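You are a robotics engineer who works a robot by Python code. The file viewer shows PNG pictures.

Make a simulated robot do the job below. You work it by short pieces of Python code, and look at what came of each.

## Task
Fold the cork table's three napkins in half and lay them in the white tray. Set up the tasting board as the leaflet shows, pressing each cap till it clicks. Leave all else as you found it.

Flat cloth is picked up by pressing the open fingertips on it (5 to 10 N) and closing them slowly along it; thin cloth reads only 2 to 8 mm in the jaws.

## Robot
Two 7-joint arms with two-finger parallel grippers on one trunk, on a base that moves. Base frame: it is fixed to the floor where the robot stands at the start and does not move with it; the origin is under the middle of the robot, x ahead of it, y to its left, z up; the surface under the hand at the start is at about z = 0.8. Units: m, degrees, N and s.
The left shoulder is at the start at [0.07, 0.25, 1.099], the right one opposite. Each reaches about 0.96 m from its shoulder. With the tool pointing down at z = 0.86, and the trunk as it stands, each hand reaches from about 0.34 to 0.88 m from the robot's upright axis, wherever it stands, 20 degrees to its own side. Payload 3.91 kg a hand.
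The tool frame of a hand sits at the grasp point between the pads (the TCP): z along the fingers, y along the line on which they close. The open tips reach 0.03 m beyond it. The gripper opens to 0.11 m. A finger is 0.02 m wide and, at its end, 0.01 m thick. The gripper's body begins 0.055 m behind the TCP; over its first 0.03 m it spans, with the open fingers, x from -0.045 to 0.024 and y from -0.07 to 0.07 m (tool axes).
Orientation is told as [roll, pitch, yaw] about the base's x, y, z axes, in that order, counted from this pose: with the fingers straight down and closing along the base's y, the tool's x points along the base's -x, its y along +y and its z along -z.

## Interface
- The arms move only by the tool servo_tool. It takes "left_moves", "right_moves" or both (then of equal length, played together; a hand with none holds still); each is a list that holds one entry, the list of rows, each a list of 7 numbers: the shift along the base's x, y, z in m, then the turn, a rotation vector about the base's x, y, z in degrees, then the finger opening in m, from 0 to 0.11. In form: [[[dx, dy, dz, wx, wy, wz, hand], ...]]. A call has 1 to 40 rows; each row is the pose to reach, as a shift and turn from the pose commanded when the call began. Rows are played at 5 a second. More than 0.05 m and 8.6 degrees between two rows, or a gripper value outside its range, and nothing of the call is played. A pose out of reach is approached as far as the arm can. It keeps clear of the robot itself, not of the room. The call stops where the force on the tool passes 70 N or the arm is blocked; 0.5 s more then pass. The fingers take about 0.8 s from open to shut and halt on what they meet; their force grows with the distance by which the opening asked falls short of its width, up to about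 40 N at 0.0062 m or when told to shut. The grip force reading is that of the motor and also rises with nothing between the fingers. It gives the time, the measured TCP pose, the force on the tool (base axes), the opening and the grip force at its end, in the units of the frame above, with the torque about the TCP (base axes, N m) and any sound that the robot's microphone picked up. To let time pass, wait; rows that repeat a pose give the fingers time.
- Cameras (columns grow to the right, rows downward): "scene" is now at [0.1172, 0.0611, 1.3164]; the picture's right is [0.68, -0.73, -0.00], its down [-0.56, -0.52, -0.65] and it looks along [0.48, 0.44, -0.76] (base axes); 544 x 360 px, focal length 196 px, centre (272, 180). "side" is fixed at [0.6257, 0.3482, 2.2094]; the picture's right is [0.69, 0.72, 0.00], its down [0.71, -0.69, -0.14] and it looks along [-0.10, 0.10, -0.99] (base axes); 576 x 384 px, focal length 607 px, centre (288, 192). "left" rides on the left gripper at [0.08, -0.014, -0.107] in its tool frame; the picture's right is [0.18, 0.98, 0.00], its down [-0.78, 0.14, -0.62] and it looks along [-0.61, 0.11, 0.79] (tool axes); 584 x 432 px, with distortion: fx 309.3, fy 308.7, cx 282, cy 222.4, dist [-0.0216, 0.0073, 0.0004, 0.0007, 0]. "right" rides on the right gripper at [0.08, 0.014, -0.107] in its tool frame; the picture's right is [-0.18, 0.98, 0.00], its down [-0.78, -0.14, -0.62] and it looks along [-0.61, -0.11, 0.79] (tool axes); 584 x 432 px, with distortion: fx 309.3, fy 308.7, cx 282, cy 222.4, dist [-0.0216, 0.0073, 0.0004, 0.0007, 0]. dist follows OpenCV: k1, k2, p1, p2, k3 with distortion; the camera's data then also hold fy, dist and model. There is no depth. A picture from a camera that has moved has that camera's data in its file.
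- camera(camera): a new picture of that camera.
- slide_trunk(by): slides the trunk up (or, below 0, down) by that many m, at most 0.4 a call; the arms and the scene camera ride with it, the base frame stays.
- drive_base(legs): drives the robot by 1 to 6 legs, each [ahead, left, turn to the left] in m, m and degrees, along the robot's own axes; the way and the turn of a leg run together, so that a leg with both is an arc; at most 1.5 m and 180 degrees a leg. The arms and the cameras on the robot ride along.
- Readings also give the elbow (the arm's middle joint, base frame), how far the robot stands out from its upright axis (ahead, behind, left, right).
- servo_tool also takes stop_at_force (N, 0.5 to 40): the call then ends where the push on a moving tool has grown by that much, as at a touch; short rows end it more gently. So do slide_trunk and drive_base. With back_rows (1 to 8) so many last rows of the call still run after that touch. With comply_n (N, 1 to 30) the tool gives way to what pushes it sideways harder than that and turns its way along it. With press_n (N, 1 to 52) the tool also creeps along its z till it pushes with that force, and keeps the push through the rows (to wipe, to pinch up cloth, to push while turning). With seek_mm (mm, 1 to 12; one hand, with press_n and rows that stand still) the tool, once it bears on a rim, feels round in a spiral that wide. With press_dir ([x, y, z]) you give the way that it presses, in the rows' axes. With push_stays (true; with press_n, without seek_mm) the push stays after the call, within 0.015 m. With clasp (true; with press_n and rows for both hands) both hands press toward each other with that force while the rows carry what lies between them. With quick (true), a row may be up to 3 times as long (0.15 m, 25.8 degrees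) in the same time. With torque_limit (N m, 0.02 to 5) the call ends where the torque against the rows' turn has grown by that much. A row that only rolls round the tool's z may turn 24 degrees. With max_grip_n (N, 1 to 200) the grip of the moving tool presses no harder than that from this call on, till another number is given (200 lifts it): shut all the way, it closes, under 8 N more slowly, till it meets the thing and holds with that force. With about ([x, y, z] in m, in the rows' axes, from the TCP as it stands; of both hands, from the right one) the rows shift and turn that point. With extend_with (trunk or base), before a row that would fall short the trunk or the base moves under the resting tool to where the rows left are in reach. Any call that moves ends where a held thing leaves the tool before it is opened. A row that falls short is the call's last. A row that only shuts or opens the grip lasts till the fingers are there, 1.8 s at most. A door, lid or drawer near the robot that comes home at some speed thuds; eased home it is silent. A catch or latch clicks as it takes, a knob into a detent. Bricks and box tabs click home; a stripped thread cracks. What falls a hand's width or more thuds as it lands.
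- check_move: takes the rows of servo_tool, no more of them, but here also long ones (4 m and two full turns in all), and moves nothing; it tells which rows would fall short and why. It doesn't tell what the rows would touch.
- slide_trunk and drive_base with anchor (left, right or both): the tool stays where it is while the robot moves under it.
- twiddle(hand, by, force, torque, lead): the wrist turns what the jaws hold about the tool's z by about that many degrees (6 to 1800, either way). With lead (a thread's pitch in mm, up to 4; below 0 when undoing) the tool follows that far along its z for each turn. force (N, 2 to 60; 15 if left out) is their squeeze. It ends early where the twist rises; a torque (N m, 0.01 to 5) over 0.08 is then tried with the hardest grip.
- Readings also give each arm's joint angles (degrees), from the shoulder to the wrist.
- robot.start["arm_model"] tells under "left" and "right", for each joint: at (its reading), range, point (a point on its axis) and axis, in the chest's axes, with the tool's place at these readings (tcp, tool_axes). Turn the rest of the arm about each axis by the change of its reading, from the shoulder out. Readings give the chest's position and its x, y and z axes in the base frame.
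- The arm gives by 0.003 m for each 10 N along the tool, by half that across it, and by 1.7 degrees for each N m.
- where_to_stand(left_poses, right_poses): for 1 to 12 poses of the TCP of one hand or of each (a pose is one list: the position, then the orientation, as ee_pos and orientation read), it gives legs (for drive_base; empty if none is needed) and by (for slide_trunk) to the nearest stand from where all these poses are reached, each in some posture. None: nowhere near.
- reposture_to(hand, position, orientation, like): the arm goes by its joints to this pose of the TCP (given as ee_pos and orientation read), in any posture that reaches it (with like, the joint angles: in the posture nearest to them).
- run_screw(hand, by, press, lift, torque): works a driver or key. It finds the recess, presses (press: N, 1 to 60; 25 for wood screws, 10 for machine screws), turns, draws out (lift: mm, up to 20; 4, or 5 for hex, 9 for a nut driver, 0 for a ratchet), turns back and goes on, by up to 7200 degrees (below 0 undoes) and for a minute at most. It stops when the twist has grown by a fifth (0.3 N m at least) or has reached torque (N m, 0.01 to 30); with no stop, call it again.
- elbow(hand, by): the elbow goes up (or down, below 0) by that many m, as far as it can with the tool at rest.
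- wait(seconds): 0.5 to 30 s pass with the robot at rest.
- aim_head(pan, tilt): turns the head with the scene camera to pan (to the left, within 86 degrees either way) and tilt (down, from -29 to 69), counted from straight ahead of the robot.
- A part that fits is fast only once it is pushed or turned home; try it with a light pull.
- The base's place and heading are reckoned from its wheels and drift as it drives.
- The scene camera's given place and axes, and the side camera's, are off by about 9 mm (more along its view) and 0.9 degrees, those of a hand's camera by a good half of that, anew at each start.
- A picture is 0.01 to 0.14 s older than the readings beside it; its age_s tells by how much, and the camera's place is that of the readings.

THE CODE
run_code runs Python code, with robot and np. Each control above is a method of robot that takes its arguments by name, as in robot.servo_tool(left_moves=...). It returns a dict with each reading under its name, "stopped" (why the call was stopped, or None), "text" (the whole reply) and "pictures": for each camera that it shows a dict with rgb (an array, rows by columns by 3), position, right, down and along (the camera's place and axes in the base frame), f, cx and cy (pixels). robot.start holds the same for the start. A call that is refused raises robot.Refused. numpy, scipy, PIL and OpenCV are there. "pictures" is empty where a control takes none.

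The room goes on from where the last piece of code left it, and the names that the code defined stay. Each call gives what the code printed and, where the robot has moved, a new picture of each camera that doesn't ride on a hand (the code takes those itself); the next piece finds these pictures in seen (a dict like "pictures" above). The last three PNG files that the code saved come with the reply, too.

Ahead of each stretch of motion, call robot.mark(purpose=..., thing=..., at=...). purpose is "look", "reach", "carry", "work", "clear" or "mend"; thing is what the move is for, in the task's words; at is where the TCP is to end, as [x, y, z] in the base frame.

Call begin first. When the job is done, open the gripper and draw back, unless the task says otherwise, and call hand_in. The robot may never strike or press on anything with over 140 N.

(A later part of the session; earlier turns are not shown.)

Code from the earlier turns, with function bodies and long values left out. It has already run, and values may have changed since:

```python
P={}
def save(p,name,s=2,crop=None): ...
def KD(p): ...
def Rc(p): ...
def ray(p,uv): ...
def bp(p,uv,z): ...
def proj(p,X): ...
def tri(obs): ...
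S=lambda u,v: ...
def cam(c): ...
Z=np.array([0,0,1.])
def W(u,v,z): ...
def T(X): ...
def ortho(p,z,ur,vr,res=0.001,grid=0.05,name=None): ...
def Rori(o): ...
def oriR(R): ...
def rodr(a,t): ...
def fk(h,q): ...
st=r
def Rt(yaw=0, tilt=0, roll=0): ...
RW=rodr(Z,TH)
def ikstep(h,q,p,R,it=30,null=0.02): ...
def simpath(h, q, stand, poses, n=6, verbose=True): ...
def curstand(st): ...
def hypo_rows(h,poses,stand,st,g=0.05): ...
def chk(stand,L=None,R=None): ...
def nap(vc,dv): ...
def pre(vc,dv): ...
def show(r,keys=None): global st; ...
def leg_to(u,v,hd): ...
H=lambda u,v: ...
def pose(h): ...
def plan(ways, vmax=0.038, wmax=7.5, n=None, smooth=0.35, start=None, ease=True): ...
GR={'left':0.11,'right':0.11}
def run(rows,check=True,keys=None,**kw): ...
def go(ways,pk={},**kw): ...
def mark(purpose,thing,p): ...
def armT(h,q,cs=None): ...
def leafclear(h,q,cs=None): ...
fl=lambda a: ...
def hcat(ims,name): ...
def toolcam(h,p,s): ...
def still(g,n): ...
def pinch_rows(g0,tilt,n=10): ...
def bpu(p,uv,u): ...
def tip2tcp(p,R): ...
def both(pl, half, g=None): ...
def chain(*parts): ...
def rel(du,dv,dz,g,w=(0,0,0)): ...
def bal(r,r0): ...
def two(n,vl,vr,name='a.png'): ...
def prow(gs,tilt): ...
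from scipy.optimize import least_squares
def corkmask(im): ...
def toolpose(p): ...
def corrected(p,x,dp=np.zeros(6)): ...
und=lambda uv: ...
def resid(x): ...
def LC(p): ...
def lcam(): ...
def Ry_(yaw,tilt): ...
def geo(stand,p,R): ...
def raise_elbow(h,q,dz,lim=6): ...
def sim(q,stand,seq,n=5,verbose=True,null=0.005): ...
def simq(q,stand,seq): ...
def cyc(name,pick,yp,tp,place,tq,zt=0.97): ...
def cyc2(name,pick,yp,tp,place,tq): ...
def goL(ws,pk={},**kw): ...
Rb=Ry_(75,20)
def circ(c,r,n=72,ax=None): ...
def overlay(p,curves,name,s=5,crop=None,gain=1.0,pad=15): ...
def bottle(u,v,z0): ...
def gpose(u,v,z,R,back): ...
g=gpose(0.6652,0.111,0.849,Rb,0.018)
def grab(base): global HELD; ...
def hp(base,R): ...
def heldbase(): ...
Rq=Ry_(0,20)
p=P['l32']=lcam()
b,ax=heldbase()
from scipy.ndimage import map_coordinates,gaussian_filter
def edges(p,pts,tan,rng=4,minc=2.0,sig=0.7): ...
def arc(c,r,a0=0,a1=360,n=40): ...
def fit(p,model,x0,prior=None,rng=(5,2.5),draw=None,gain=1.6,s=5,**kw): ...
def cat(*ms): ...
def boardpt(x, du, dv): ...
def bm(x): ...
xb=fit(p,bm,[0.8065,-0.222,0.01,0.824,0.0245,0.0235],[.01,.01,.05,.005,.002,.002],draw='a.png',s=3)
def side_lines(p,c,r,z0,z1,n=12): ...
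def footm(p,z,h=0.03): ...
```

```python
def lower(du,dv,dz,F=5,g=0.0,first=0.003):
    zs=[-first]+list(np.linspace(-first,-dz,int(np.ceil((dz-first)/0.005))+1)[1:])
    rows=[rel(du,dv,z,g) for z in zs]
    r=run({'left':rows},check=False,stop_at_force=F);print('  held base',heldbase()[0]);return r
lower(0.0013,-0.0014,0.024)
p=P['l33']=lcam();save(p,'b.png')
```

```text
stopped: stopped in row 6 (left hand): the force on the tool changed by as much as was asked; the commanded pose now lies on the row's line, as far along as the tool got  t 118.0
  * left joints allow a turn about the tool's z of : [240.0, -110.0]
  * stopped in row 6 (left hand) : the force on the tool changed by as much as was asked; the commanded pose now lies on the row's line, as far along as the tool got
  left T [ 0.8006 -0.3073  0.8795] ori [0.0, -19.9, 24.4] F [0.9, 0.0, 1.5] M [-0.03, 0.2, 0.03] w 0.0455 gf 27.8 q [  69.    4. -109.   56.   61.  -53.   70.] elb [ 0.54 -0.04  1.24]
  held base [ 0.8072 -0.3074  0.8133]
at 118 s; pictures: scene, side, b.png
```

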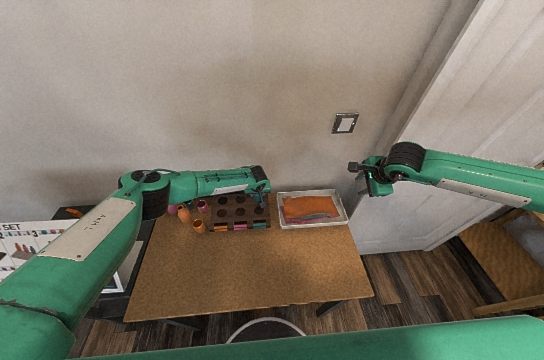

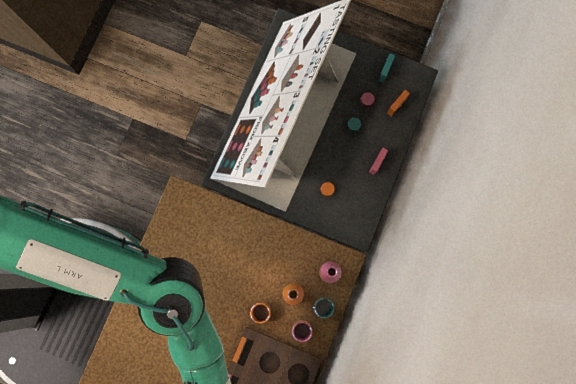

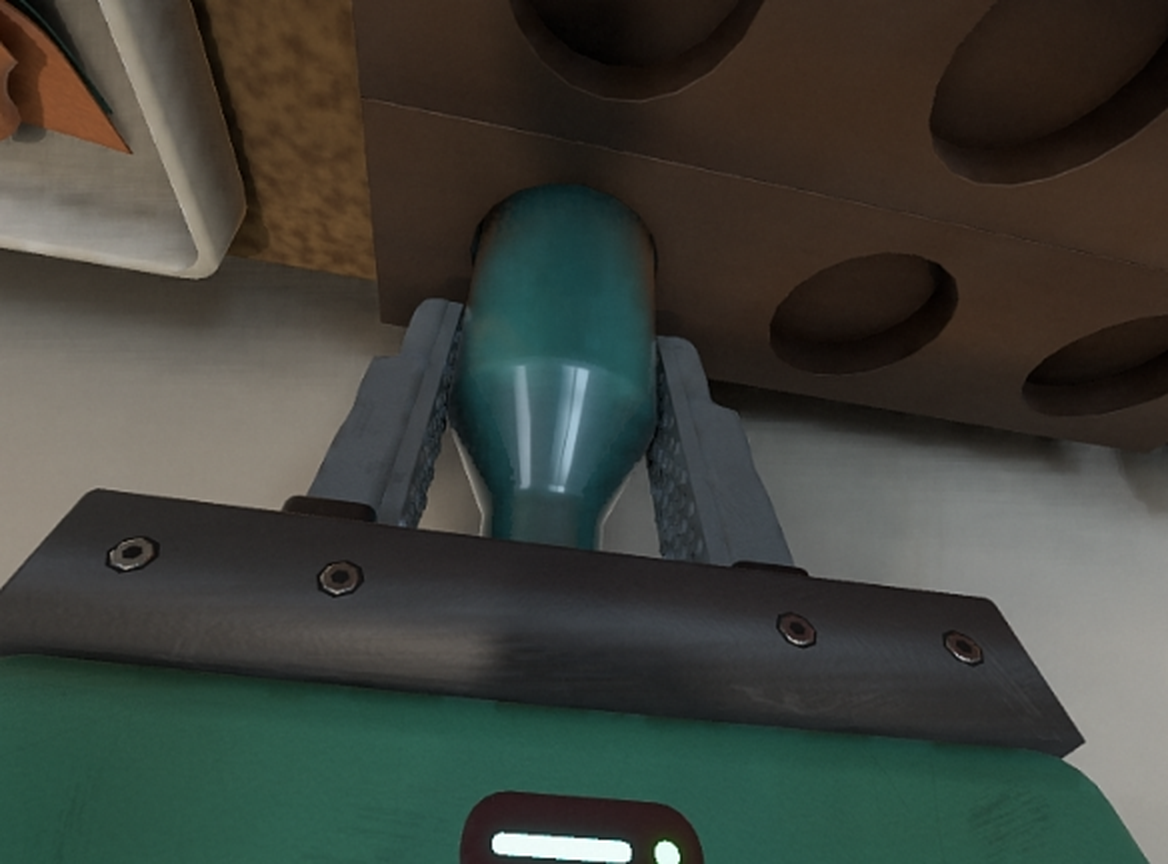

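```python
def release_to(gopen,back,ws,pk={},up=0.0):
    p0,Ra=pose('left');GR['left']=gopen
    rows=chain({'left':still(gopen,1)},plan({'left':[(p0-back*Ra[:,2]+[0,0,up],Ra,gopen)]+ws},**pk))
    r=run(rows);print('  leaflet clearance',leafclear('left',st['left_joint angles']));return r
g=gpose(0.7325,0.024,0.849,Rq,0.018)
mark('reach','orange bottle',g)
release_to(0.062,0.085,[((0.735,-0.12,0.972),Rq,0.064),(g-0.085*Rq[:,2],Rq,0.064)],pk=dict(vmax=0.036))
p=P['l34']=lcam();save(p,'b.png')
def botm(p,z0): return lambda x:cat(side_lines(p,x[:2],0.023,z0+0.03,z0+0.058),arc((x[0],x[1],z0+x[2]),0.009))
xo=fit(p,botm(p,0.80),[0.7325,0.024,0.102],[.01,.01,.002],draw='a.png')
```

```text
stopped: None  t 122.2
  * left joints allow a turn about the tool's z of : [250.0, -120.0]
  left T [0.6962 0.024  0.9466] ori [-0.1, -20.1, 23.8] F [1.2, -0.1, 1.4] M [-0.01, 0.21, 0.02] w 0.0645 gf 0.0 q [  78.   53. -114.   99.   54.  -47.   66.] elb [0.42 0.26 1.33]
  leaflet clearance [0.25  0.102 0.124 0.119]
  fit [0.7295 0.022  0.1033] n 63 / 64 mad px 0.23
at 122 s; pictures: scene, side, b.png, a.png
```

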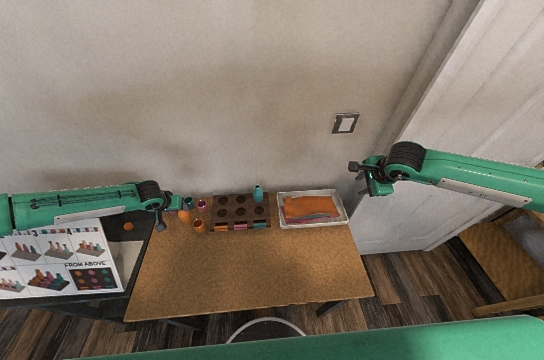

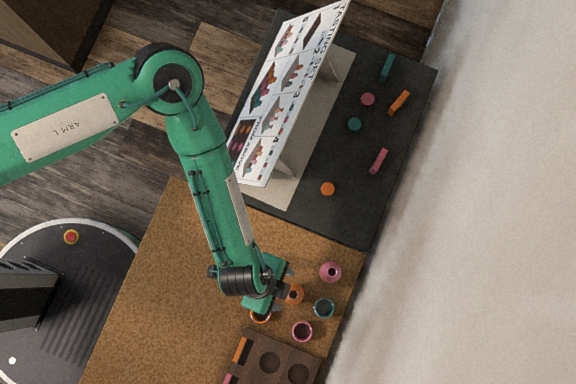

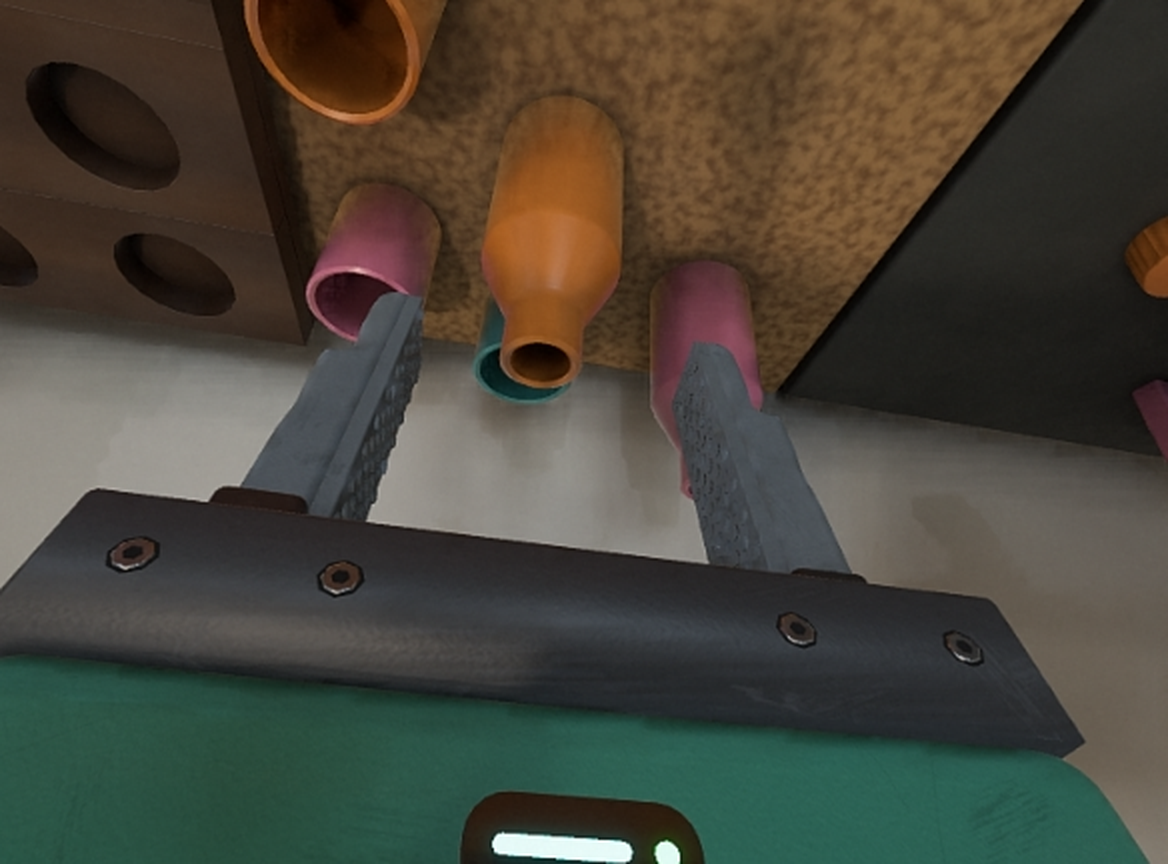

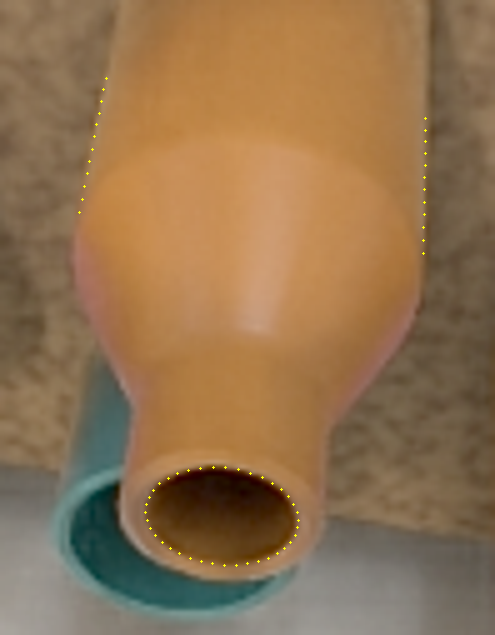

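```python
g=gpose(0.730,0.022,0.849,Rq,0.018)
goL([(g,Rq,0.062)],pk=dict(vmax=0.025))
r=run({'left':still(0.0,1)},check=False)
assert 0.042<st['left_grip_width']<0.049
p=lcam();xf=fit(p,footm(p,0.80),[0.730,0.022,0.0232],[.01,.01,.0005],draw='b.png')
grab((xf[0],xf[1],0.80))
hole=boardpt(xb,0,0.085);print(hole)
mark('carry','orange bottle',hp((hole[0],hole[1],0.813),Rq))
goL([(hp((0.730,0.018,0.862),Rq),Rq),(hp((0.76,-0.06,0.875),Rq),Rq),(hp((0.80,-0.128,0.86),Rq),Rq),(hp((hole[0],hole[1],0.835),Rq),Rq)],pk=dict(vmax=0.03))
p=P['l35']=lcam();save(p,'c.png')
b,ax=heldbase()
def holem(z=0.826,r=0.0243): return lambda x:arc((x[0],x[1],z),r,105,255)
xh=fit(p,holem(),hole[:2],[.005,.005],draw='a.png');xf=fit(p,footm(p,b[2]),[b[0],b[1],0.0232],[.01,.01,.0005]);print('offset',xh-xf[:2])
```

```text
stopped: None  t 123.6
  * left joints allow a turn about the tool's z of : [250.0, -190.0]
  left T [0.7242 0.0219 0.8647] ori [-0.1, -20.0, 23.8] F [1.1, -0.1, 1.2] M [-0.02, 0.19, 0.03] w 0.0615 gf 0.1 q [  70.   45. -115.   84.   54.  -39.   64.] elb [0.45 0.22 1.28]
  leaflet clearance [0.197 0.064 0.129 0.166]
stopped: None  t 124.6
  * left_mean force : [1.07, -0.14, 1.3]
  * right_mean force : [0.19, 0.25, 0.83]
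  * left joints allow a turn about the tool's z of : [250.0, -190.0]
  left T [0.7244 0.0218 0.8649] ori [0.0, -19.8, 23.8] F [0.8, -0.2, 1.2] M [-0.02, 0.19, 0.03] w 0.045 gf 28.1 q [  70.   45. -115.   84.   54.  -40.   64.] elb [0.45 0.22 1.28]
  fit [0.7307 0.0218 0.0234] n 64 / 64 mad px 0.12
held at (array([0.0161, 0.0001, 0.0632]), array([-0.3387,  0.    , -0.9409]))
(np.float64(0.8067639318281303), np.float64(-0.13746727003405818), np.float64(0.8260954162612597))
stopped: None  t 127.6
  * left joints allow a turn about the tool's z of : [250.0, -170.0]
  left T [ 0.8003 -0.1369  0.9005] ori [0.1, -20.3, 24.2] F [1.4, 0.0, 0.0] M [-0.03, 0.22, 0.03] w 0.045 gf 28.7 q [  74.   26. -112.   73.   61.  -48.   67.] elb [0.53 0.1  1.28]
  leaflet clearance [0.174 0.166 0.304 0.316]
  fit [ 0.8054 -0.1374] n 40 / 40 mad px 0.22
  fit [ 0.8067 -0.1367  0.0233] n 64 / 64 mad px 0.10
offset [-0.0012 -0.0007]
at 128 s; pictures: scene, side, b.png, c.png, a.png
```

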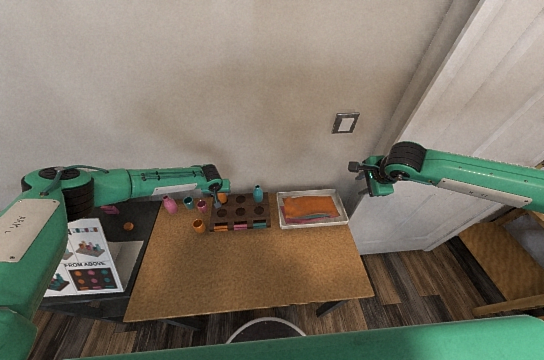

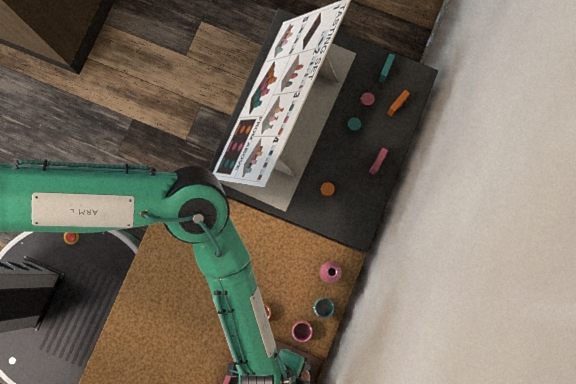

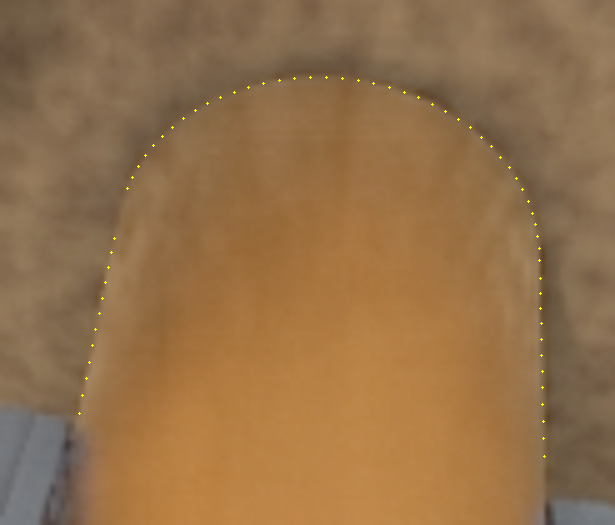

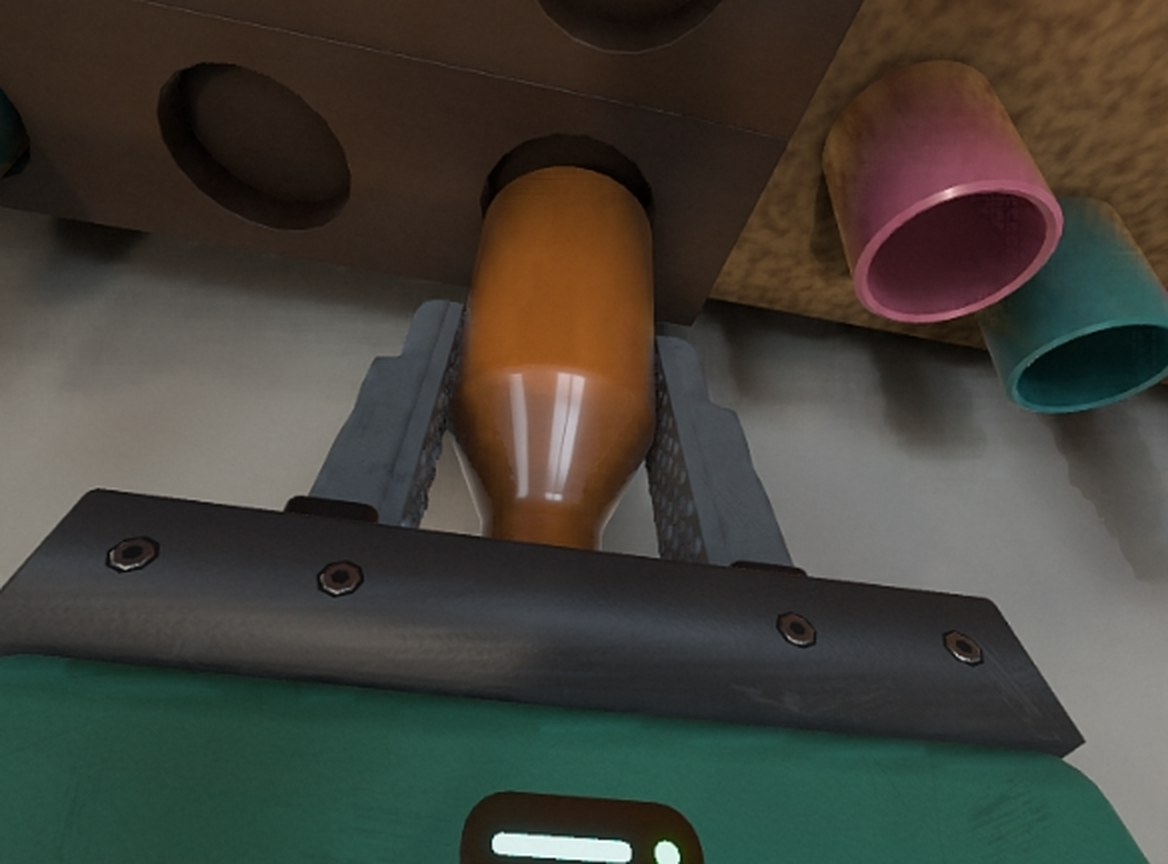

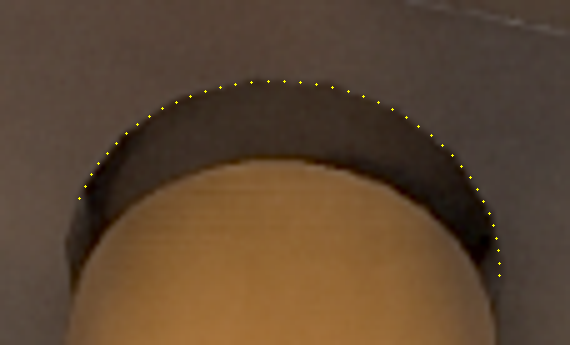

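```python
lower(-0.0012,-0.0003,0.025)
assert heldbase()[0][2]<0.816
Rp=Ry_(30,20);g=gpose(0.791,0.099,0.849,Rp,0.018)
mark('reach','pink bottle',g)
release_to(0.062,0.085,[((0.765,-0.02,0.97),Ry_(15,20),0.064),(g-0.085*Rp[:,2],Rp,0.064)],pk=dict(vmax=0.034))
p=P['l36']=lcam();save(p,'b.png')
xo=fit(p,botm(p,0.80),[0.791,0.099,0.1025],[.01,.01,.0007],draw='a.png')
```

```text
stopped: stopped in row 6 (left hand): the force on the tool changed by as much as was asked; the commanded pose now lies on the row's line, as far along as the tool got  t 129.2
  * left joints allow a turn about the tool's z of : [250.0, -170.0]
  * stopped in row 6 (left hand) : the force on the tool changed by as much as was asked; the commanded pose now lies on the row's line, as far along as the tool got
  left T [ 0.7997 -0.1367  0.8862] ori [0.0, -20.3, 24.2] F [2.3, 0.3, -0.5] M [0.06, 0.05, 0.01] w 0.045 gf 28.6 q [  72.   25. -111.   71.   60.  -47.   66.] elb [0.52 0.1  1.27]
  held base [ 0.8066 -0.1366  0.8214]
Traceback (most recent call last):
  File "code62", line 3, in <module>
    assert heldbase()[0][2]<0.816
           ^^^^^^^^^^^^^^^^^^^^^^
AssertionError
at 129 s; pictures: scene, side
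```

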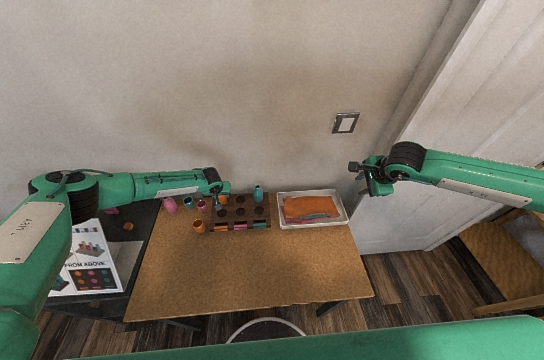

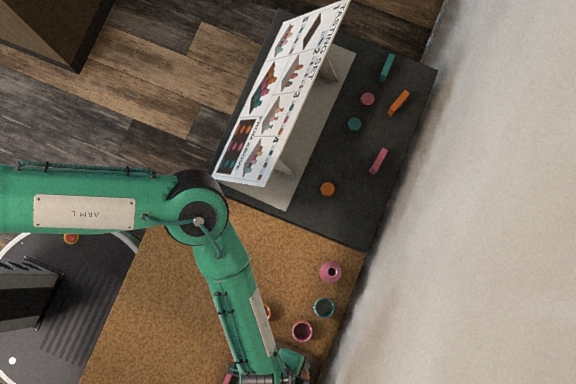

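```python
p=lcam();save(p,'b.png',5,(200,40,370,200))
lower(0.0007,0.0,0.011,F=7,first=0.002)
p=lcam();save(p,'c.png',5,(200,40,370,200))
```

```text
stopped: stopped in row 3 (left hand): the force on the tool changed by as much as was asked; the commanded pose now lies on the row's line, as far along as the tool got  t 130.3
  * left joints allow a turn about the tool's z of : [250.0, -170.0]
  * stopped in row 3 (left hand) : the force on the tool changed by as much as was asked; the commanded pose now lies on the row's line, as far along as the tool got
  left T [ 0.8    -0.1365  0.8854] ori [0.0, -20.2, 24.2] F [1.5, -0.1, 0.4] M [-0.03, 0.25, 0.04] w 0.045 gf 28.5 q [  72.   25. -111.   71.   60.  -47.   66.] elb [0.52 0.1  1.27]
  held base [ 0.8068 -0.1364  0.8205]
at 130 s; pictures: scene, side, b.png, c.png
```

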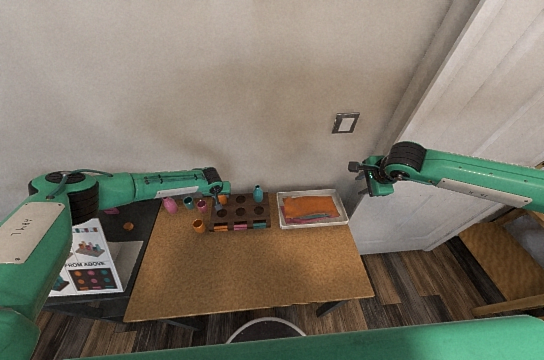

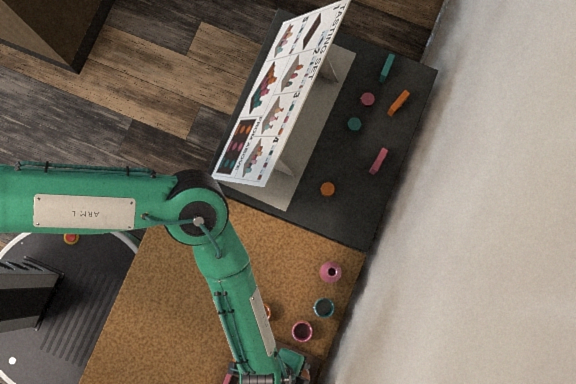

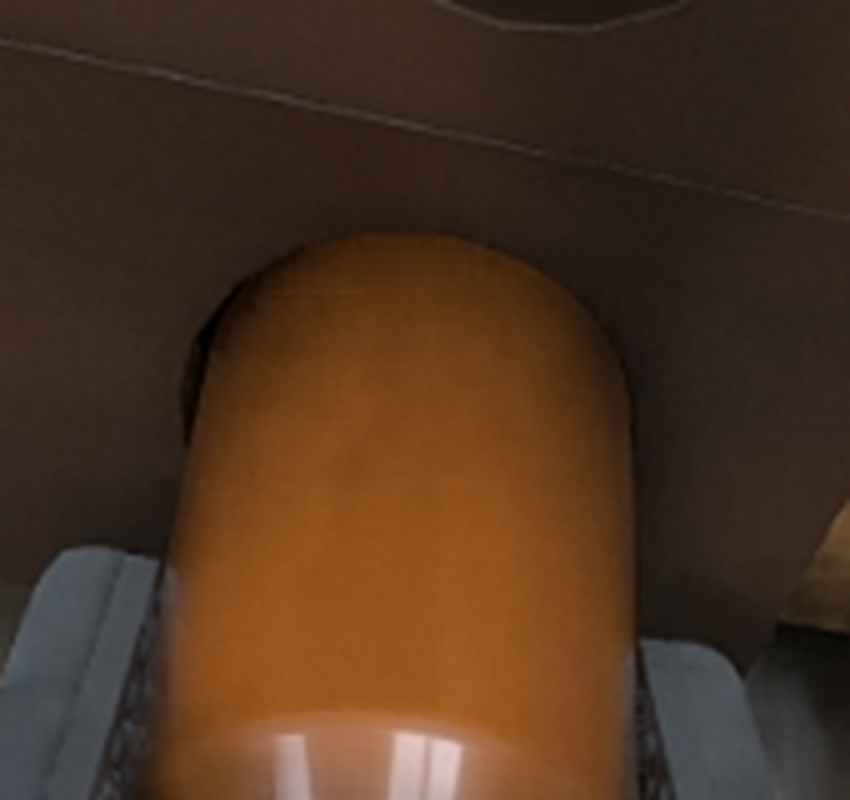

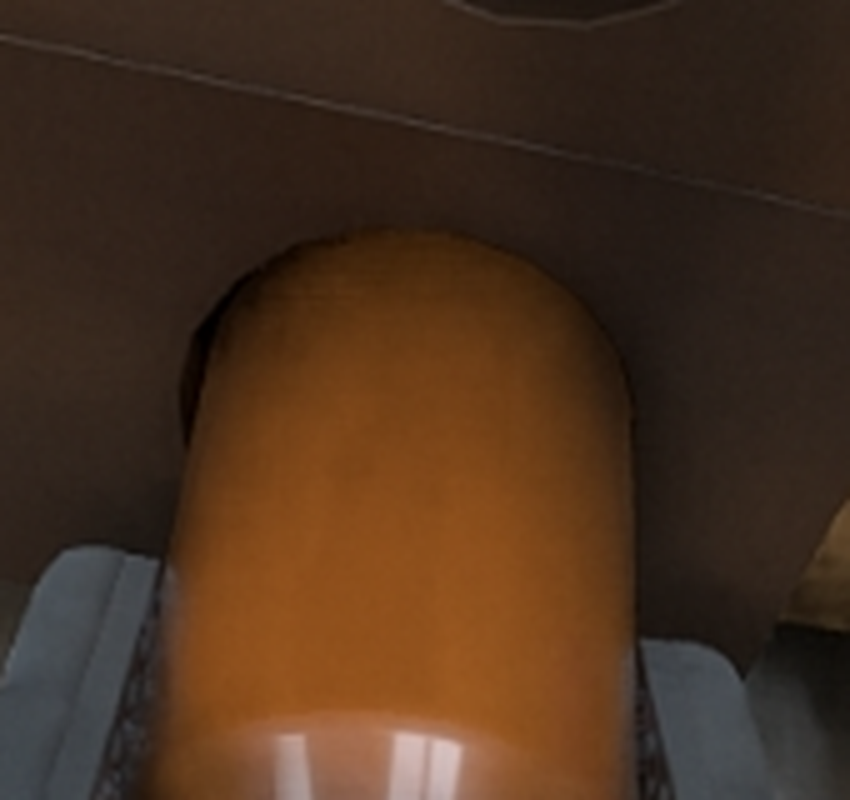

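```python
b,ax=heldbase();print(b,ax)
hcat([overlay(p,[circ(b,0.0233),circ((0.8054,-0.1374,0.826),0.0243)],None,7,(220,70,345,160),gain=2),overlay(p,[circ(b,0.0001)],None,7,(220,70,345,160),gain=2)],'a.png')
save(p,'b.png')
# board top from two views of the middle back hole
for z in [0.820,0.822,0.824,0.826]:
    xs=[]
    for q in [P['l32'],P['l35'],LC(P['left7']),p]:
        o=T(q['position']);k=(o[2]-z)/(o[2]-0.826);c=o[:2]+(np.array([0.8055,-0.222])-o[:2])*k
        import io,contextlib
        with contextlib.redirect_stdout(io.StringIO()): xs.append(fit(q,lambda x:arc((x[0],x[1],z),x[2]),[c[0],c[1],0.0243*k],[.01,.01,.002]))
    print(z,xs)
```

```text
[ 0.8068 -0.1364  0.8205] [-0.007 -0.     1.   ]
0.82 [array([ 0.8104, -0.2186,  0.0253]), array([ 0.8088, -0.2249,  0.0251]), array([ 0.8098, -0.223 ,  0.0245]), array([ 0.8092, -0.2254,  0.0252])]
0.822 [array([ 0.8088, -0.2199,  0.025 ]), array([ 0.8072, -0.2239,  0.0247]), array([ 0.8076, -0.2222,  0.0244]), array([ 0.8075, -0.2243,  0.0249])]
0.824 [array([ 0.8073, -0.2212,  0.0246]), array([ 0.8057, -0.2229,  0.0244]), array([ 0.8054, -0.2214,  0.0242]), array([ 0.8057, -0.2232,  0.0245])]
0.826 [array([ 0.8057, -0.2225,  0.0243]), array([ 0.8041, -0.2219,  0.0241]), array([ 0.8032, -0.2206,  0.024 ]), array([ 0.804 , -0.2221,  0.0241])]
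at 130 s; pictures: a.png, b.png
```

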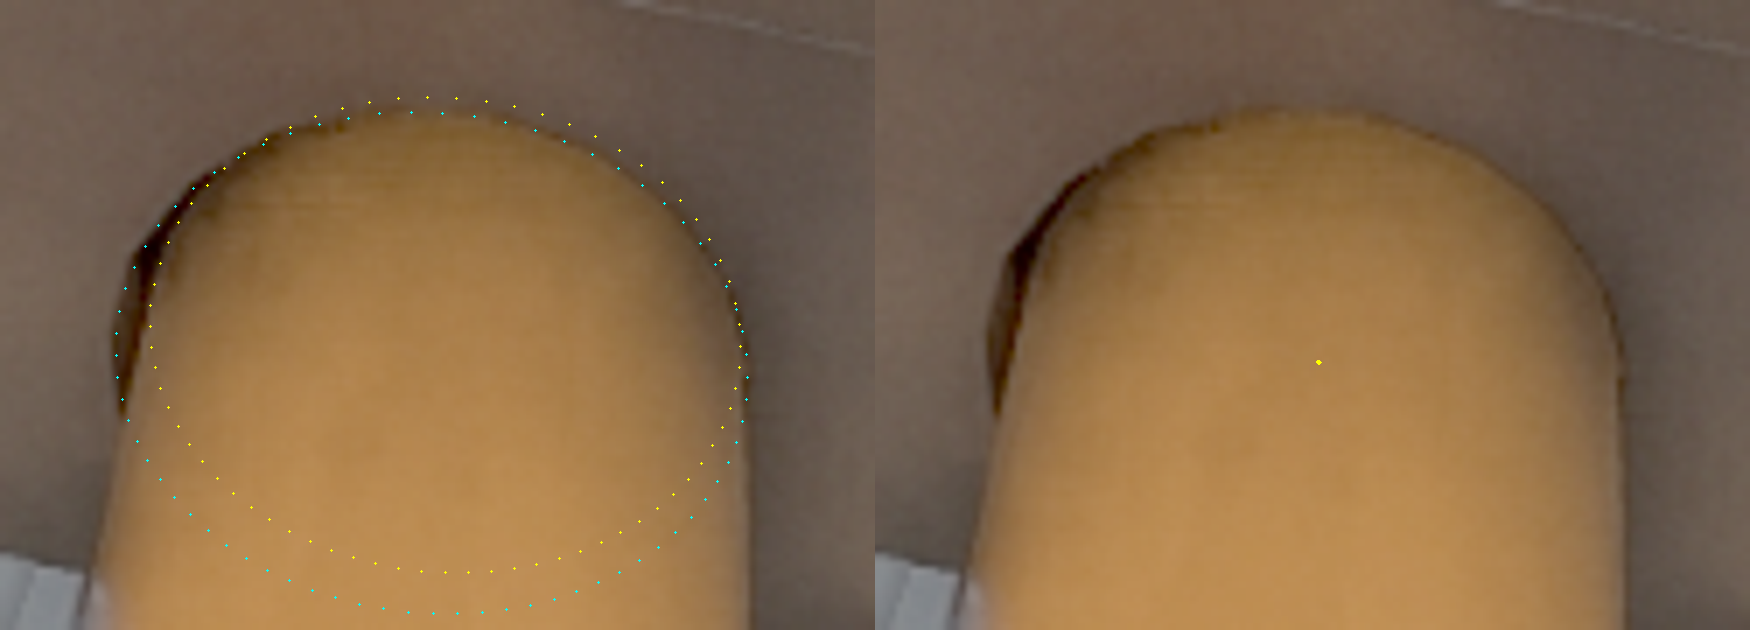

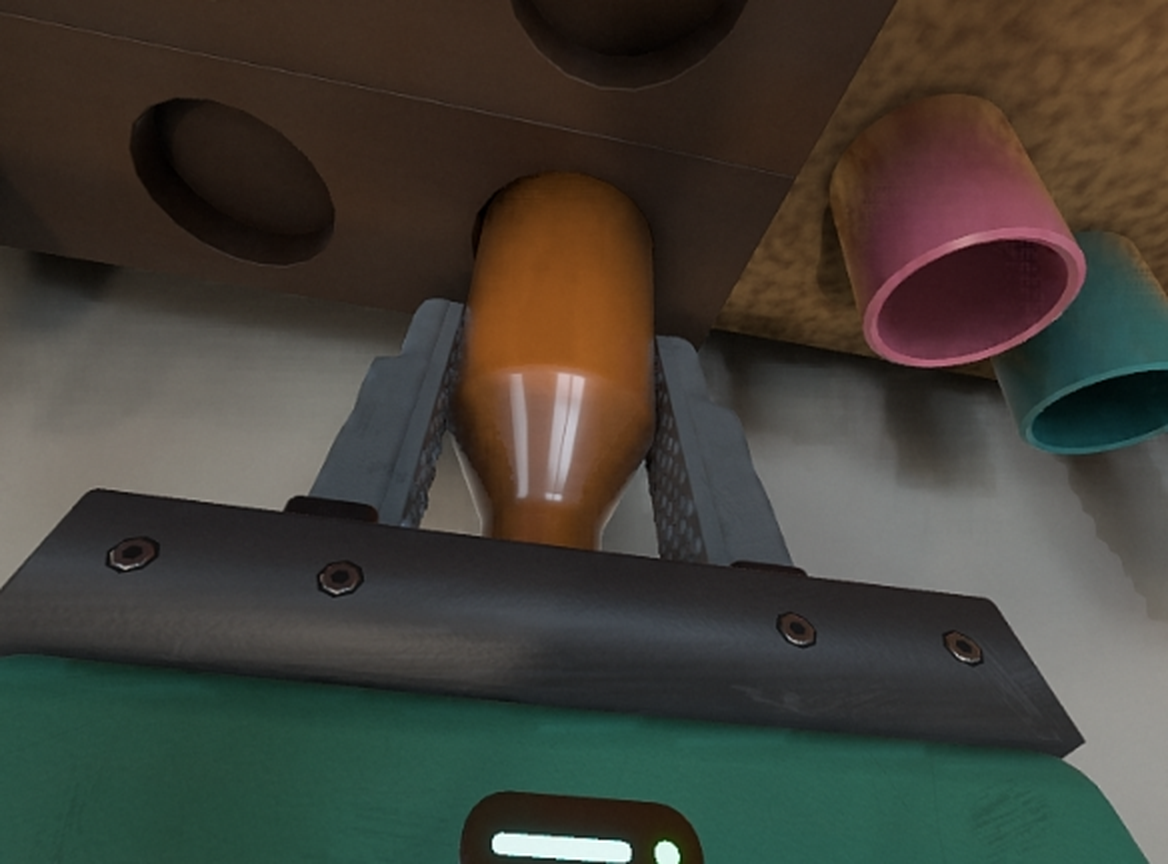

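```python
mark('mend','orange bottle',hp((0.8086,-0.1376,0.811),Rq))
r=run({'left':[rel(0.0009,-0.0006,0.0015,0),rel(0.0018,-0.0012,0.001,0),rel(0.0018,-0.0012,-0.004,0),rel(0.0018,-0.0012,-0.009,0),rel(0.0018,-0.0012,-0.015,0)]},check=False,stop_at_force=6)
print(heldbase())
p=lcam();save(p,'c.png',5,(200,40,370,200))
```

```text
stopped: stopped in row 5 (left hand): the force on the tool changed by as much as was asked; the commanded pose now lies on the row's line, as far along as the tool got  t 132.0
  * left joints allow a turn about the tool's z of : [240.0, -170.0]
  * stopped in row 5 (left hand) : the force on the tool changed by as much as was asked; the commanded pose now lies on the row's line, as far along as the tool got
  left T [ 0.8014 -0.138   0.8775] ori [0.0, -20.3, 24.2] F [1.7, 0.0, 0.8] M [-0.04, 0.2, 0.02] w 0.045 gf 28.4 q [  71.   24. -110.   69.   60.  -47.   66.] elb [0.52 0.09 1.26]
(array([ 0.8082, -0.1379,  0.8127]), array([-0.0087, -0.    ,  1.    ]))
at 132 s; pictures: scene, side, c.png
```

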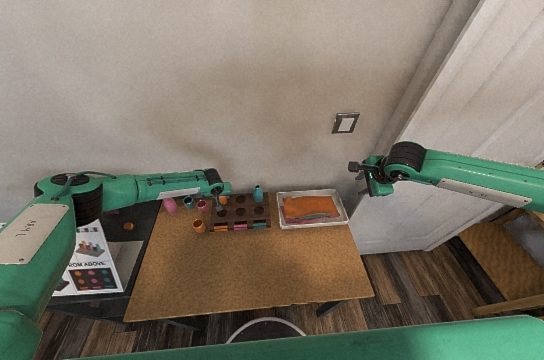

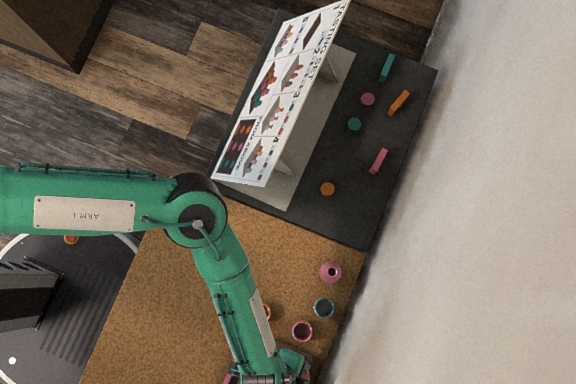

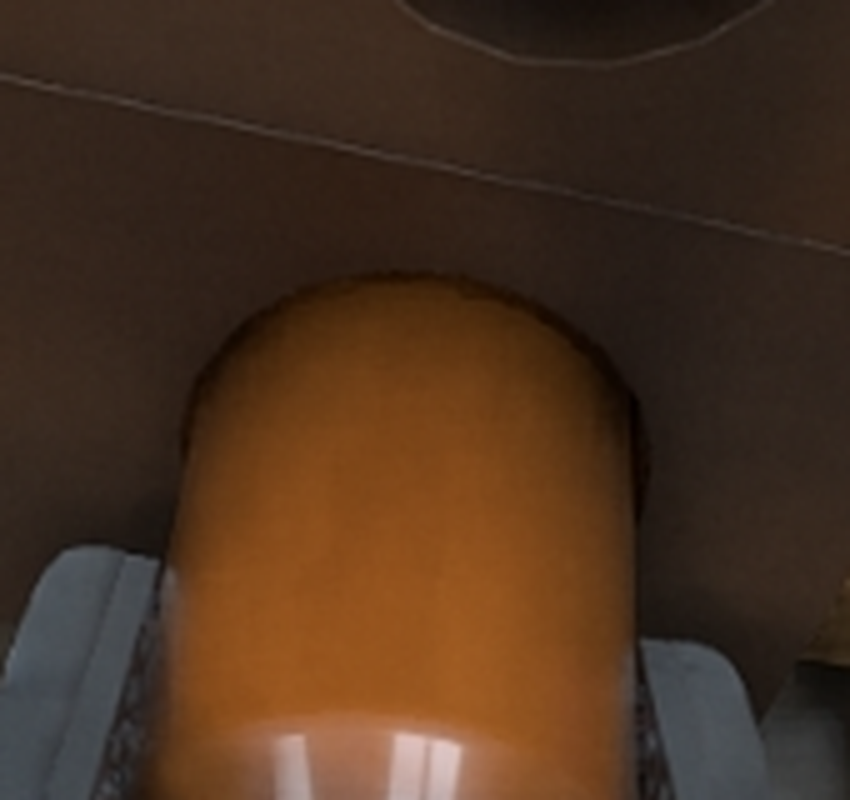

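```python
Rp=Ry_(30,20);g=gpose(0.791,0.099,0.849,Rp,0.018)
mark('reach','pink bottle',g)
release_to(0.062,0.085,[((0.765,-0.02,0.97),Ry_(15,20),0.064),(g-0.085*Rp[:,2],Rp,0.064)],pk=dict(vmax=0.034))
p=P['l36']=lcam();save(p,'b.png')
xo=fit(p,botm(p,0.80),[0.791,0.099,0.1025],[.01,.01,.0007],draw='a.png')
```

```text
stopped: None  t 135.7
  * left joints allow a turn about the tool's z of : [260.0, -100.0]
  left T [0.7601 0.0811 0.9456] ori [0.1, -20.0, 54.1] F [0.7, -0.1, 1.3] M [-0.04, 0.13, 0.03] w 0.065 gf 0.0 q [  77.   49. -110.   84.   60.  -55.   83.] elb [0.44 0.24 1.32]
  leaflet clearance [0.228 0.093 0.128 0.12 ]
  fit [0.7901 0.0978 0.1028] n 64 / 64 mad px 0.21
at 136 s; pictures: scene, side, b.png, a.png
```

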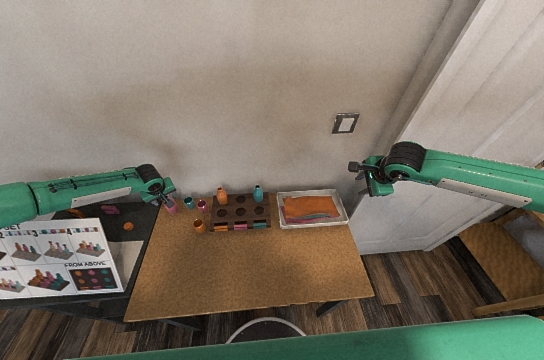

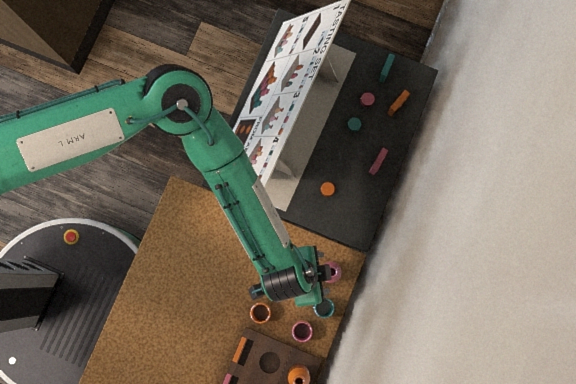

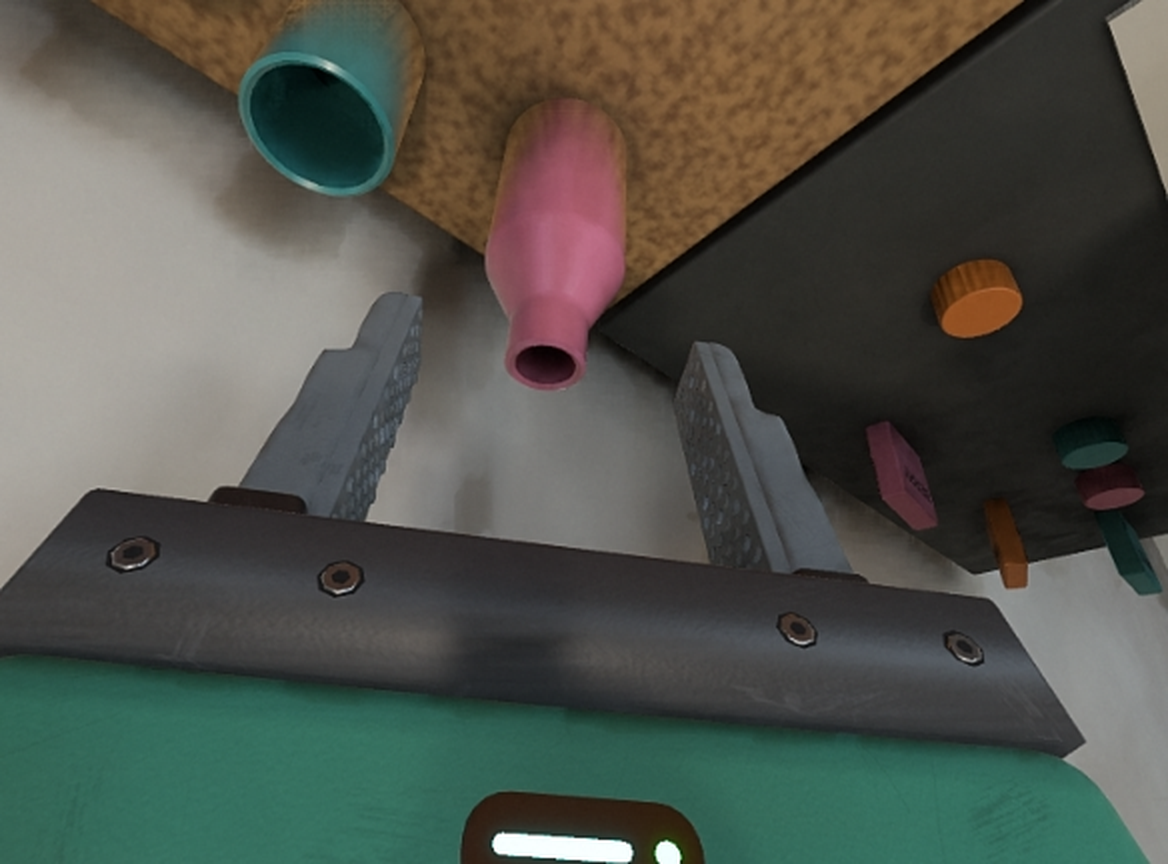

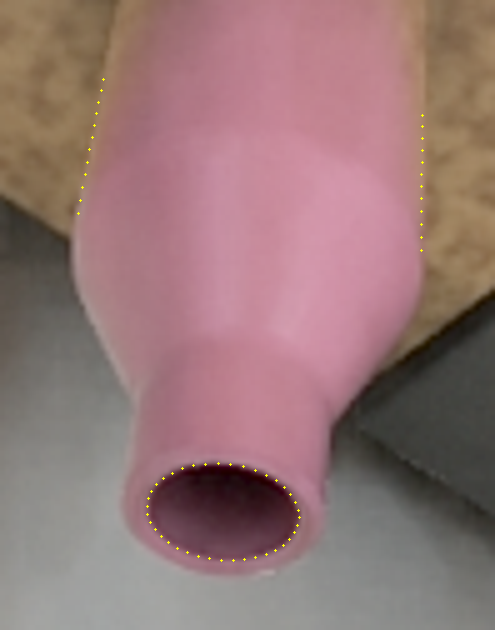

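```python
g=gpose(0.7903,0.098,0.849,Rp,0.018)
goL([(g,Rp,0.061)],pk=dict(vmax=0.025))
r=run({'left':still(0.0,1)},check=False)
assert 0.042<st['left_grip_width']<0.049
p=lcam()
def footm(p,z,h=0.03):
    def m(x):
        o=T(p['position']);a=np.degrees(np.arctan2(o[1]-x[1],o[0]-x[0]))
        return cat(arc((x[0],x[1],z),x[2],a-75,a+75),side_lines(p,x[:2],x[2],z+0.004,z+h))
    return m
xf=fit(p,footm(p,0.80),[0.7903,0.098,0.0232],[.01,.01,.0005],draw='b.png')
grab((xf[0],xf[1],0.80))
hole=(0.8068,-0.2225)
mark('carry','pink bottle',hp((hole[0],hole[1],0.813),Rq))
goL([(hp((0.778,0.094,0.864),Rp),Rp),(hp((0.738,-0.05,0.878),Ry_(12,20)),Ry_(12,20)),(hp((0.738,-0.19,0.862),Rq),Rq),(hp((0.765,-0.2215,0.85),Rq),Rq),(hp((hole[0],hole[1],0.833),Rq),Rq)],pk=dict(vmax=0.032))
p=P['l37']=lcam();save(p,'c.png')
b,ax=heldbase()
xh=fit(p,holem(0.824,0.0245),hole[:2],[.005,.005],draw='a.png');xf=fit(p,footm(p,b[2]),[b[0],b[1],0.0232],[.01,.01,.0005]);print('offset',xh-xf[:2],b)
```

```text
stopped: None  t 137.1
  * left joints allow a turn about the tool's z of : [260.0, -100.0]
  left T [0.7854 0.0939 0.8664] ori [0.1, -19.9, 54.1] F [0.7, -0.1, 1.2] M [-0.04, 0.13, 0.03] w 0.062 gf 0.0 q [  69.   42. -110.   68.   62.  -46.   78.] elb [0.46 0.2  1.27]
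  leaflet clearance [0.179 0.051 0.132 0.168]
stopped: None  t 138.3
  * left_mean force : [0.63, -0.08, 1.26]
  * right_mean force : [-0.06, 0.26, 0.84]
  * left joints allow a turn about the tool's z of : [260.0, -100.0]
  left T [0.7849 0.0948 0.8666] ori [0.1, -20.0, 54.1] F [0.6, 0.1, 1.3] M [-0.05, 0.15, 0.03] w 0.0447 gf 27.9 q [  69.   42. -110.   68.   62.  -46.   78.] elb [0.46 0.2  1.27]
  fit [0.7905 0.0978 0.0234] n 64 / 64 mad px 0.09
held at (array([ 0.0169, -0.0004,  0.0647]), array([-0.342 ,  0.0016, -0.9397]))
stopped: None  t 142.5
  * left joints allow a turn about the tool's z of : [250.0, -160.0]
  left T [ 0.8009 -0.2225  0.8998] ori [-0.2, -20.0, 23.9] F [1.3, -0.2, 0.1] M [-0.01, 0.22, 0.03] w 0.0447 gf 28.3 q [  72.   16. -108.   68.   60.  -52.   69.] elb [0.54 0.04 1.26]
  leaflet clearance [0.184 0.196 0.384 0.389]
  fit [ 0.8062 -0.2224] n 40 / 40 mad px 0.14
  fit [ 0.8065 -0.2226  0.0233] n 64 / 64 mad px 0.12
offset [-0.0003  0.0002] [ 0.8071 -0.2231  0.8332]
at 143 s; pictures: scene, side, b.png, c.png, a.png
```

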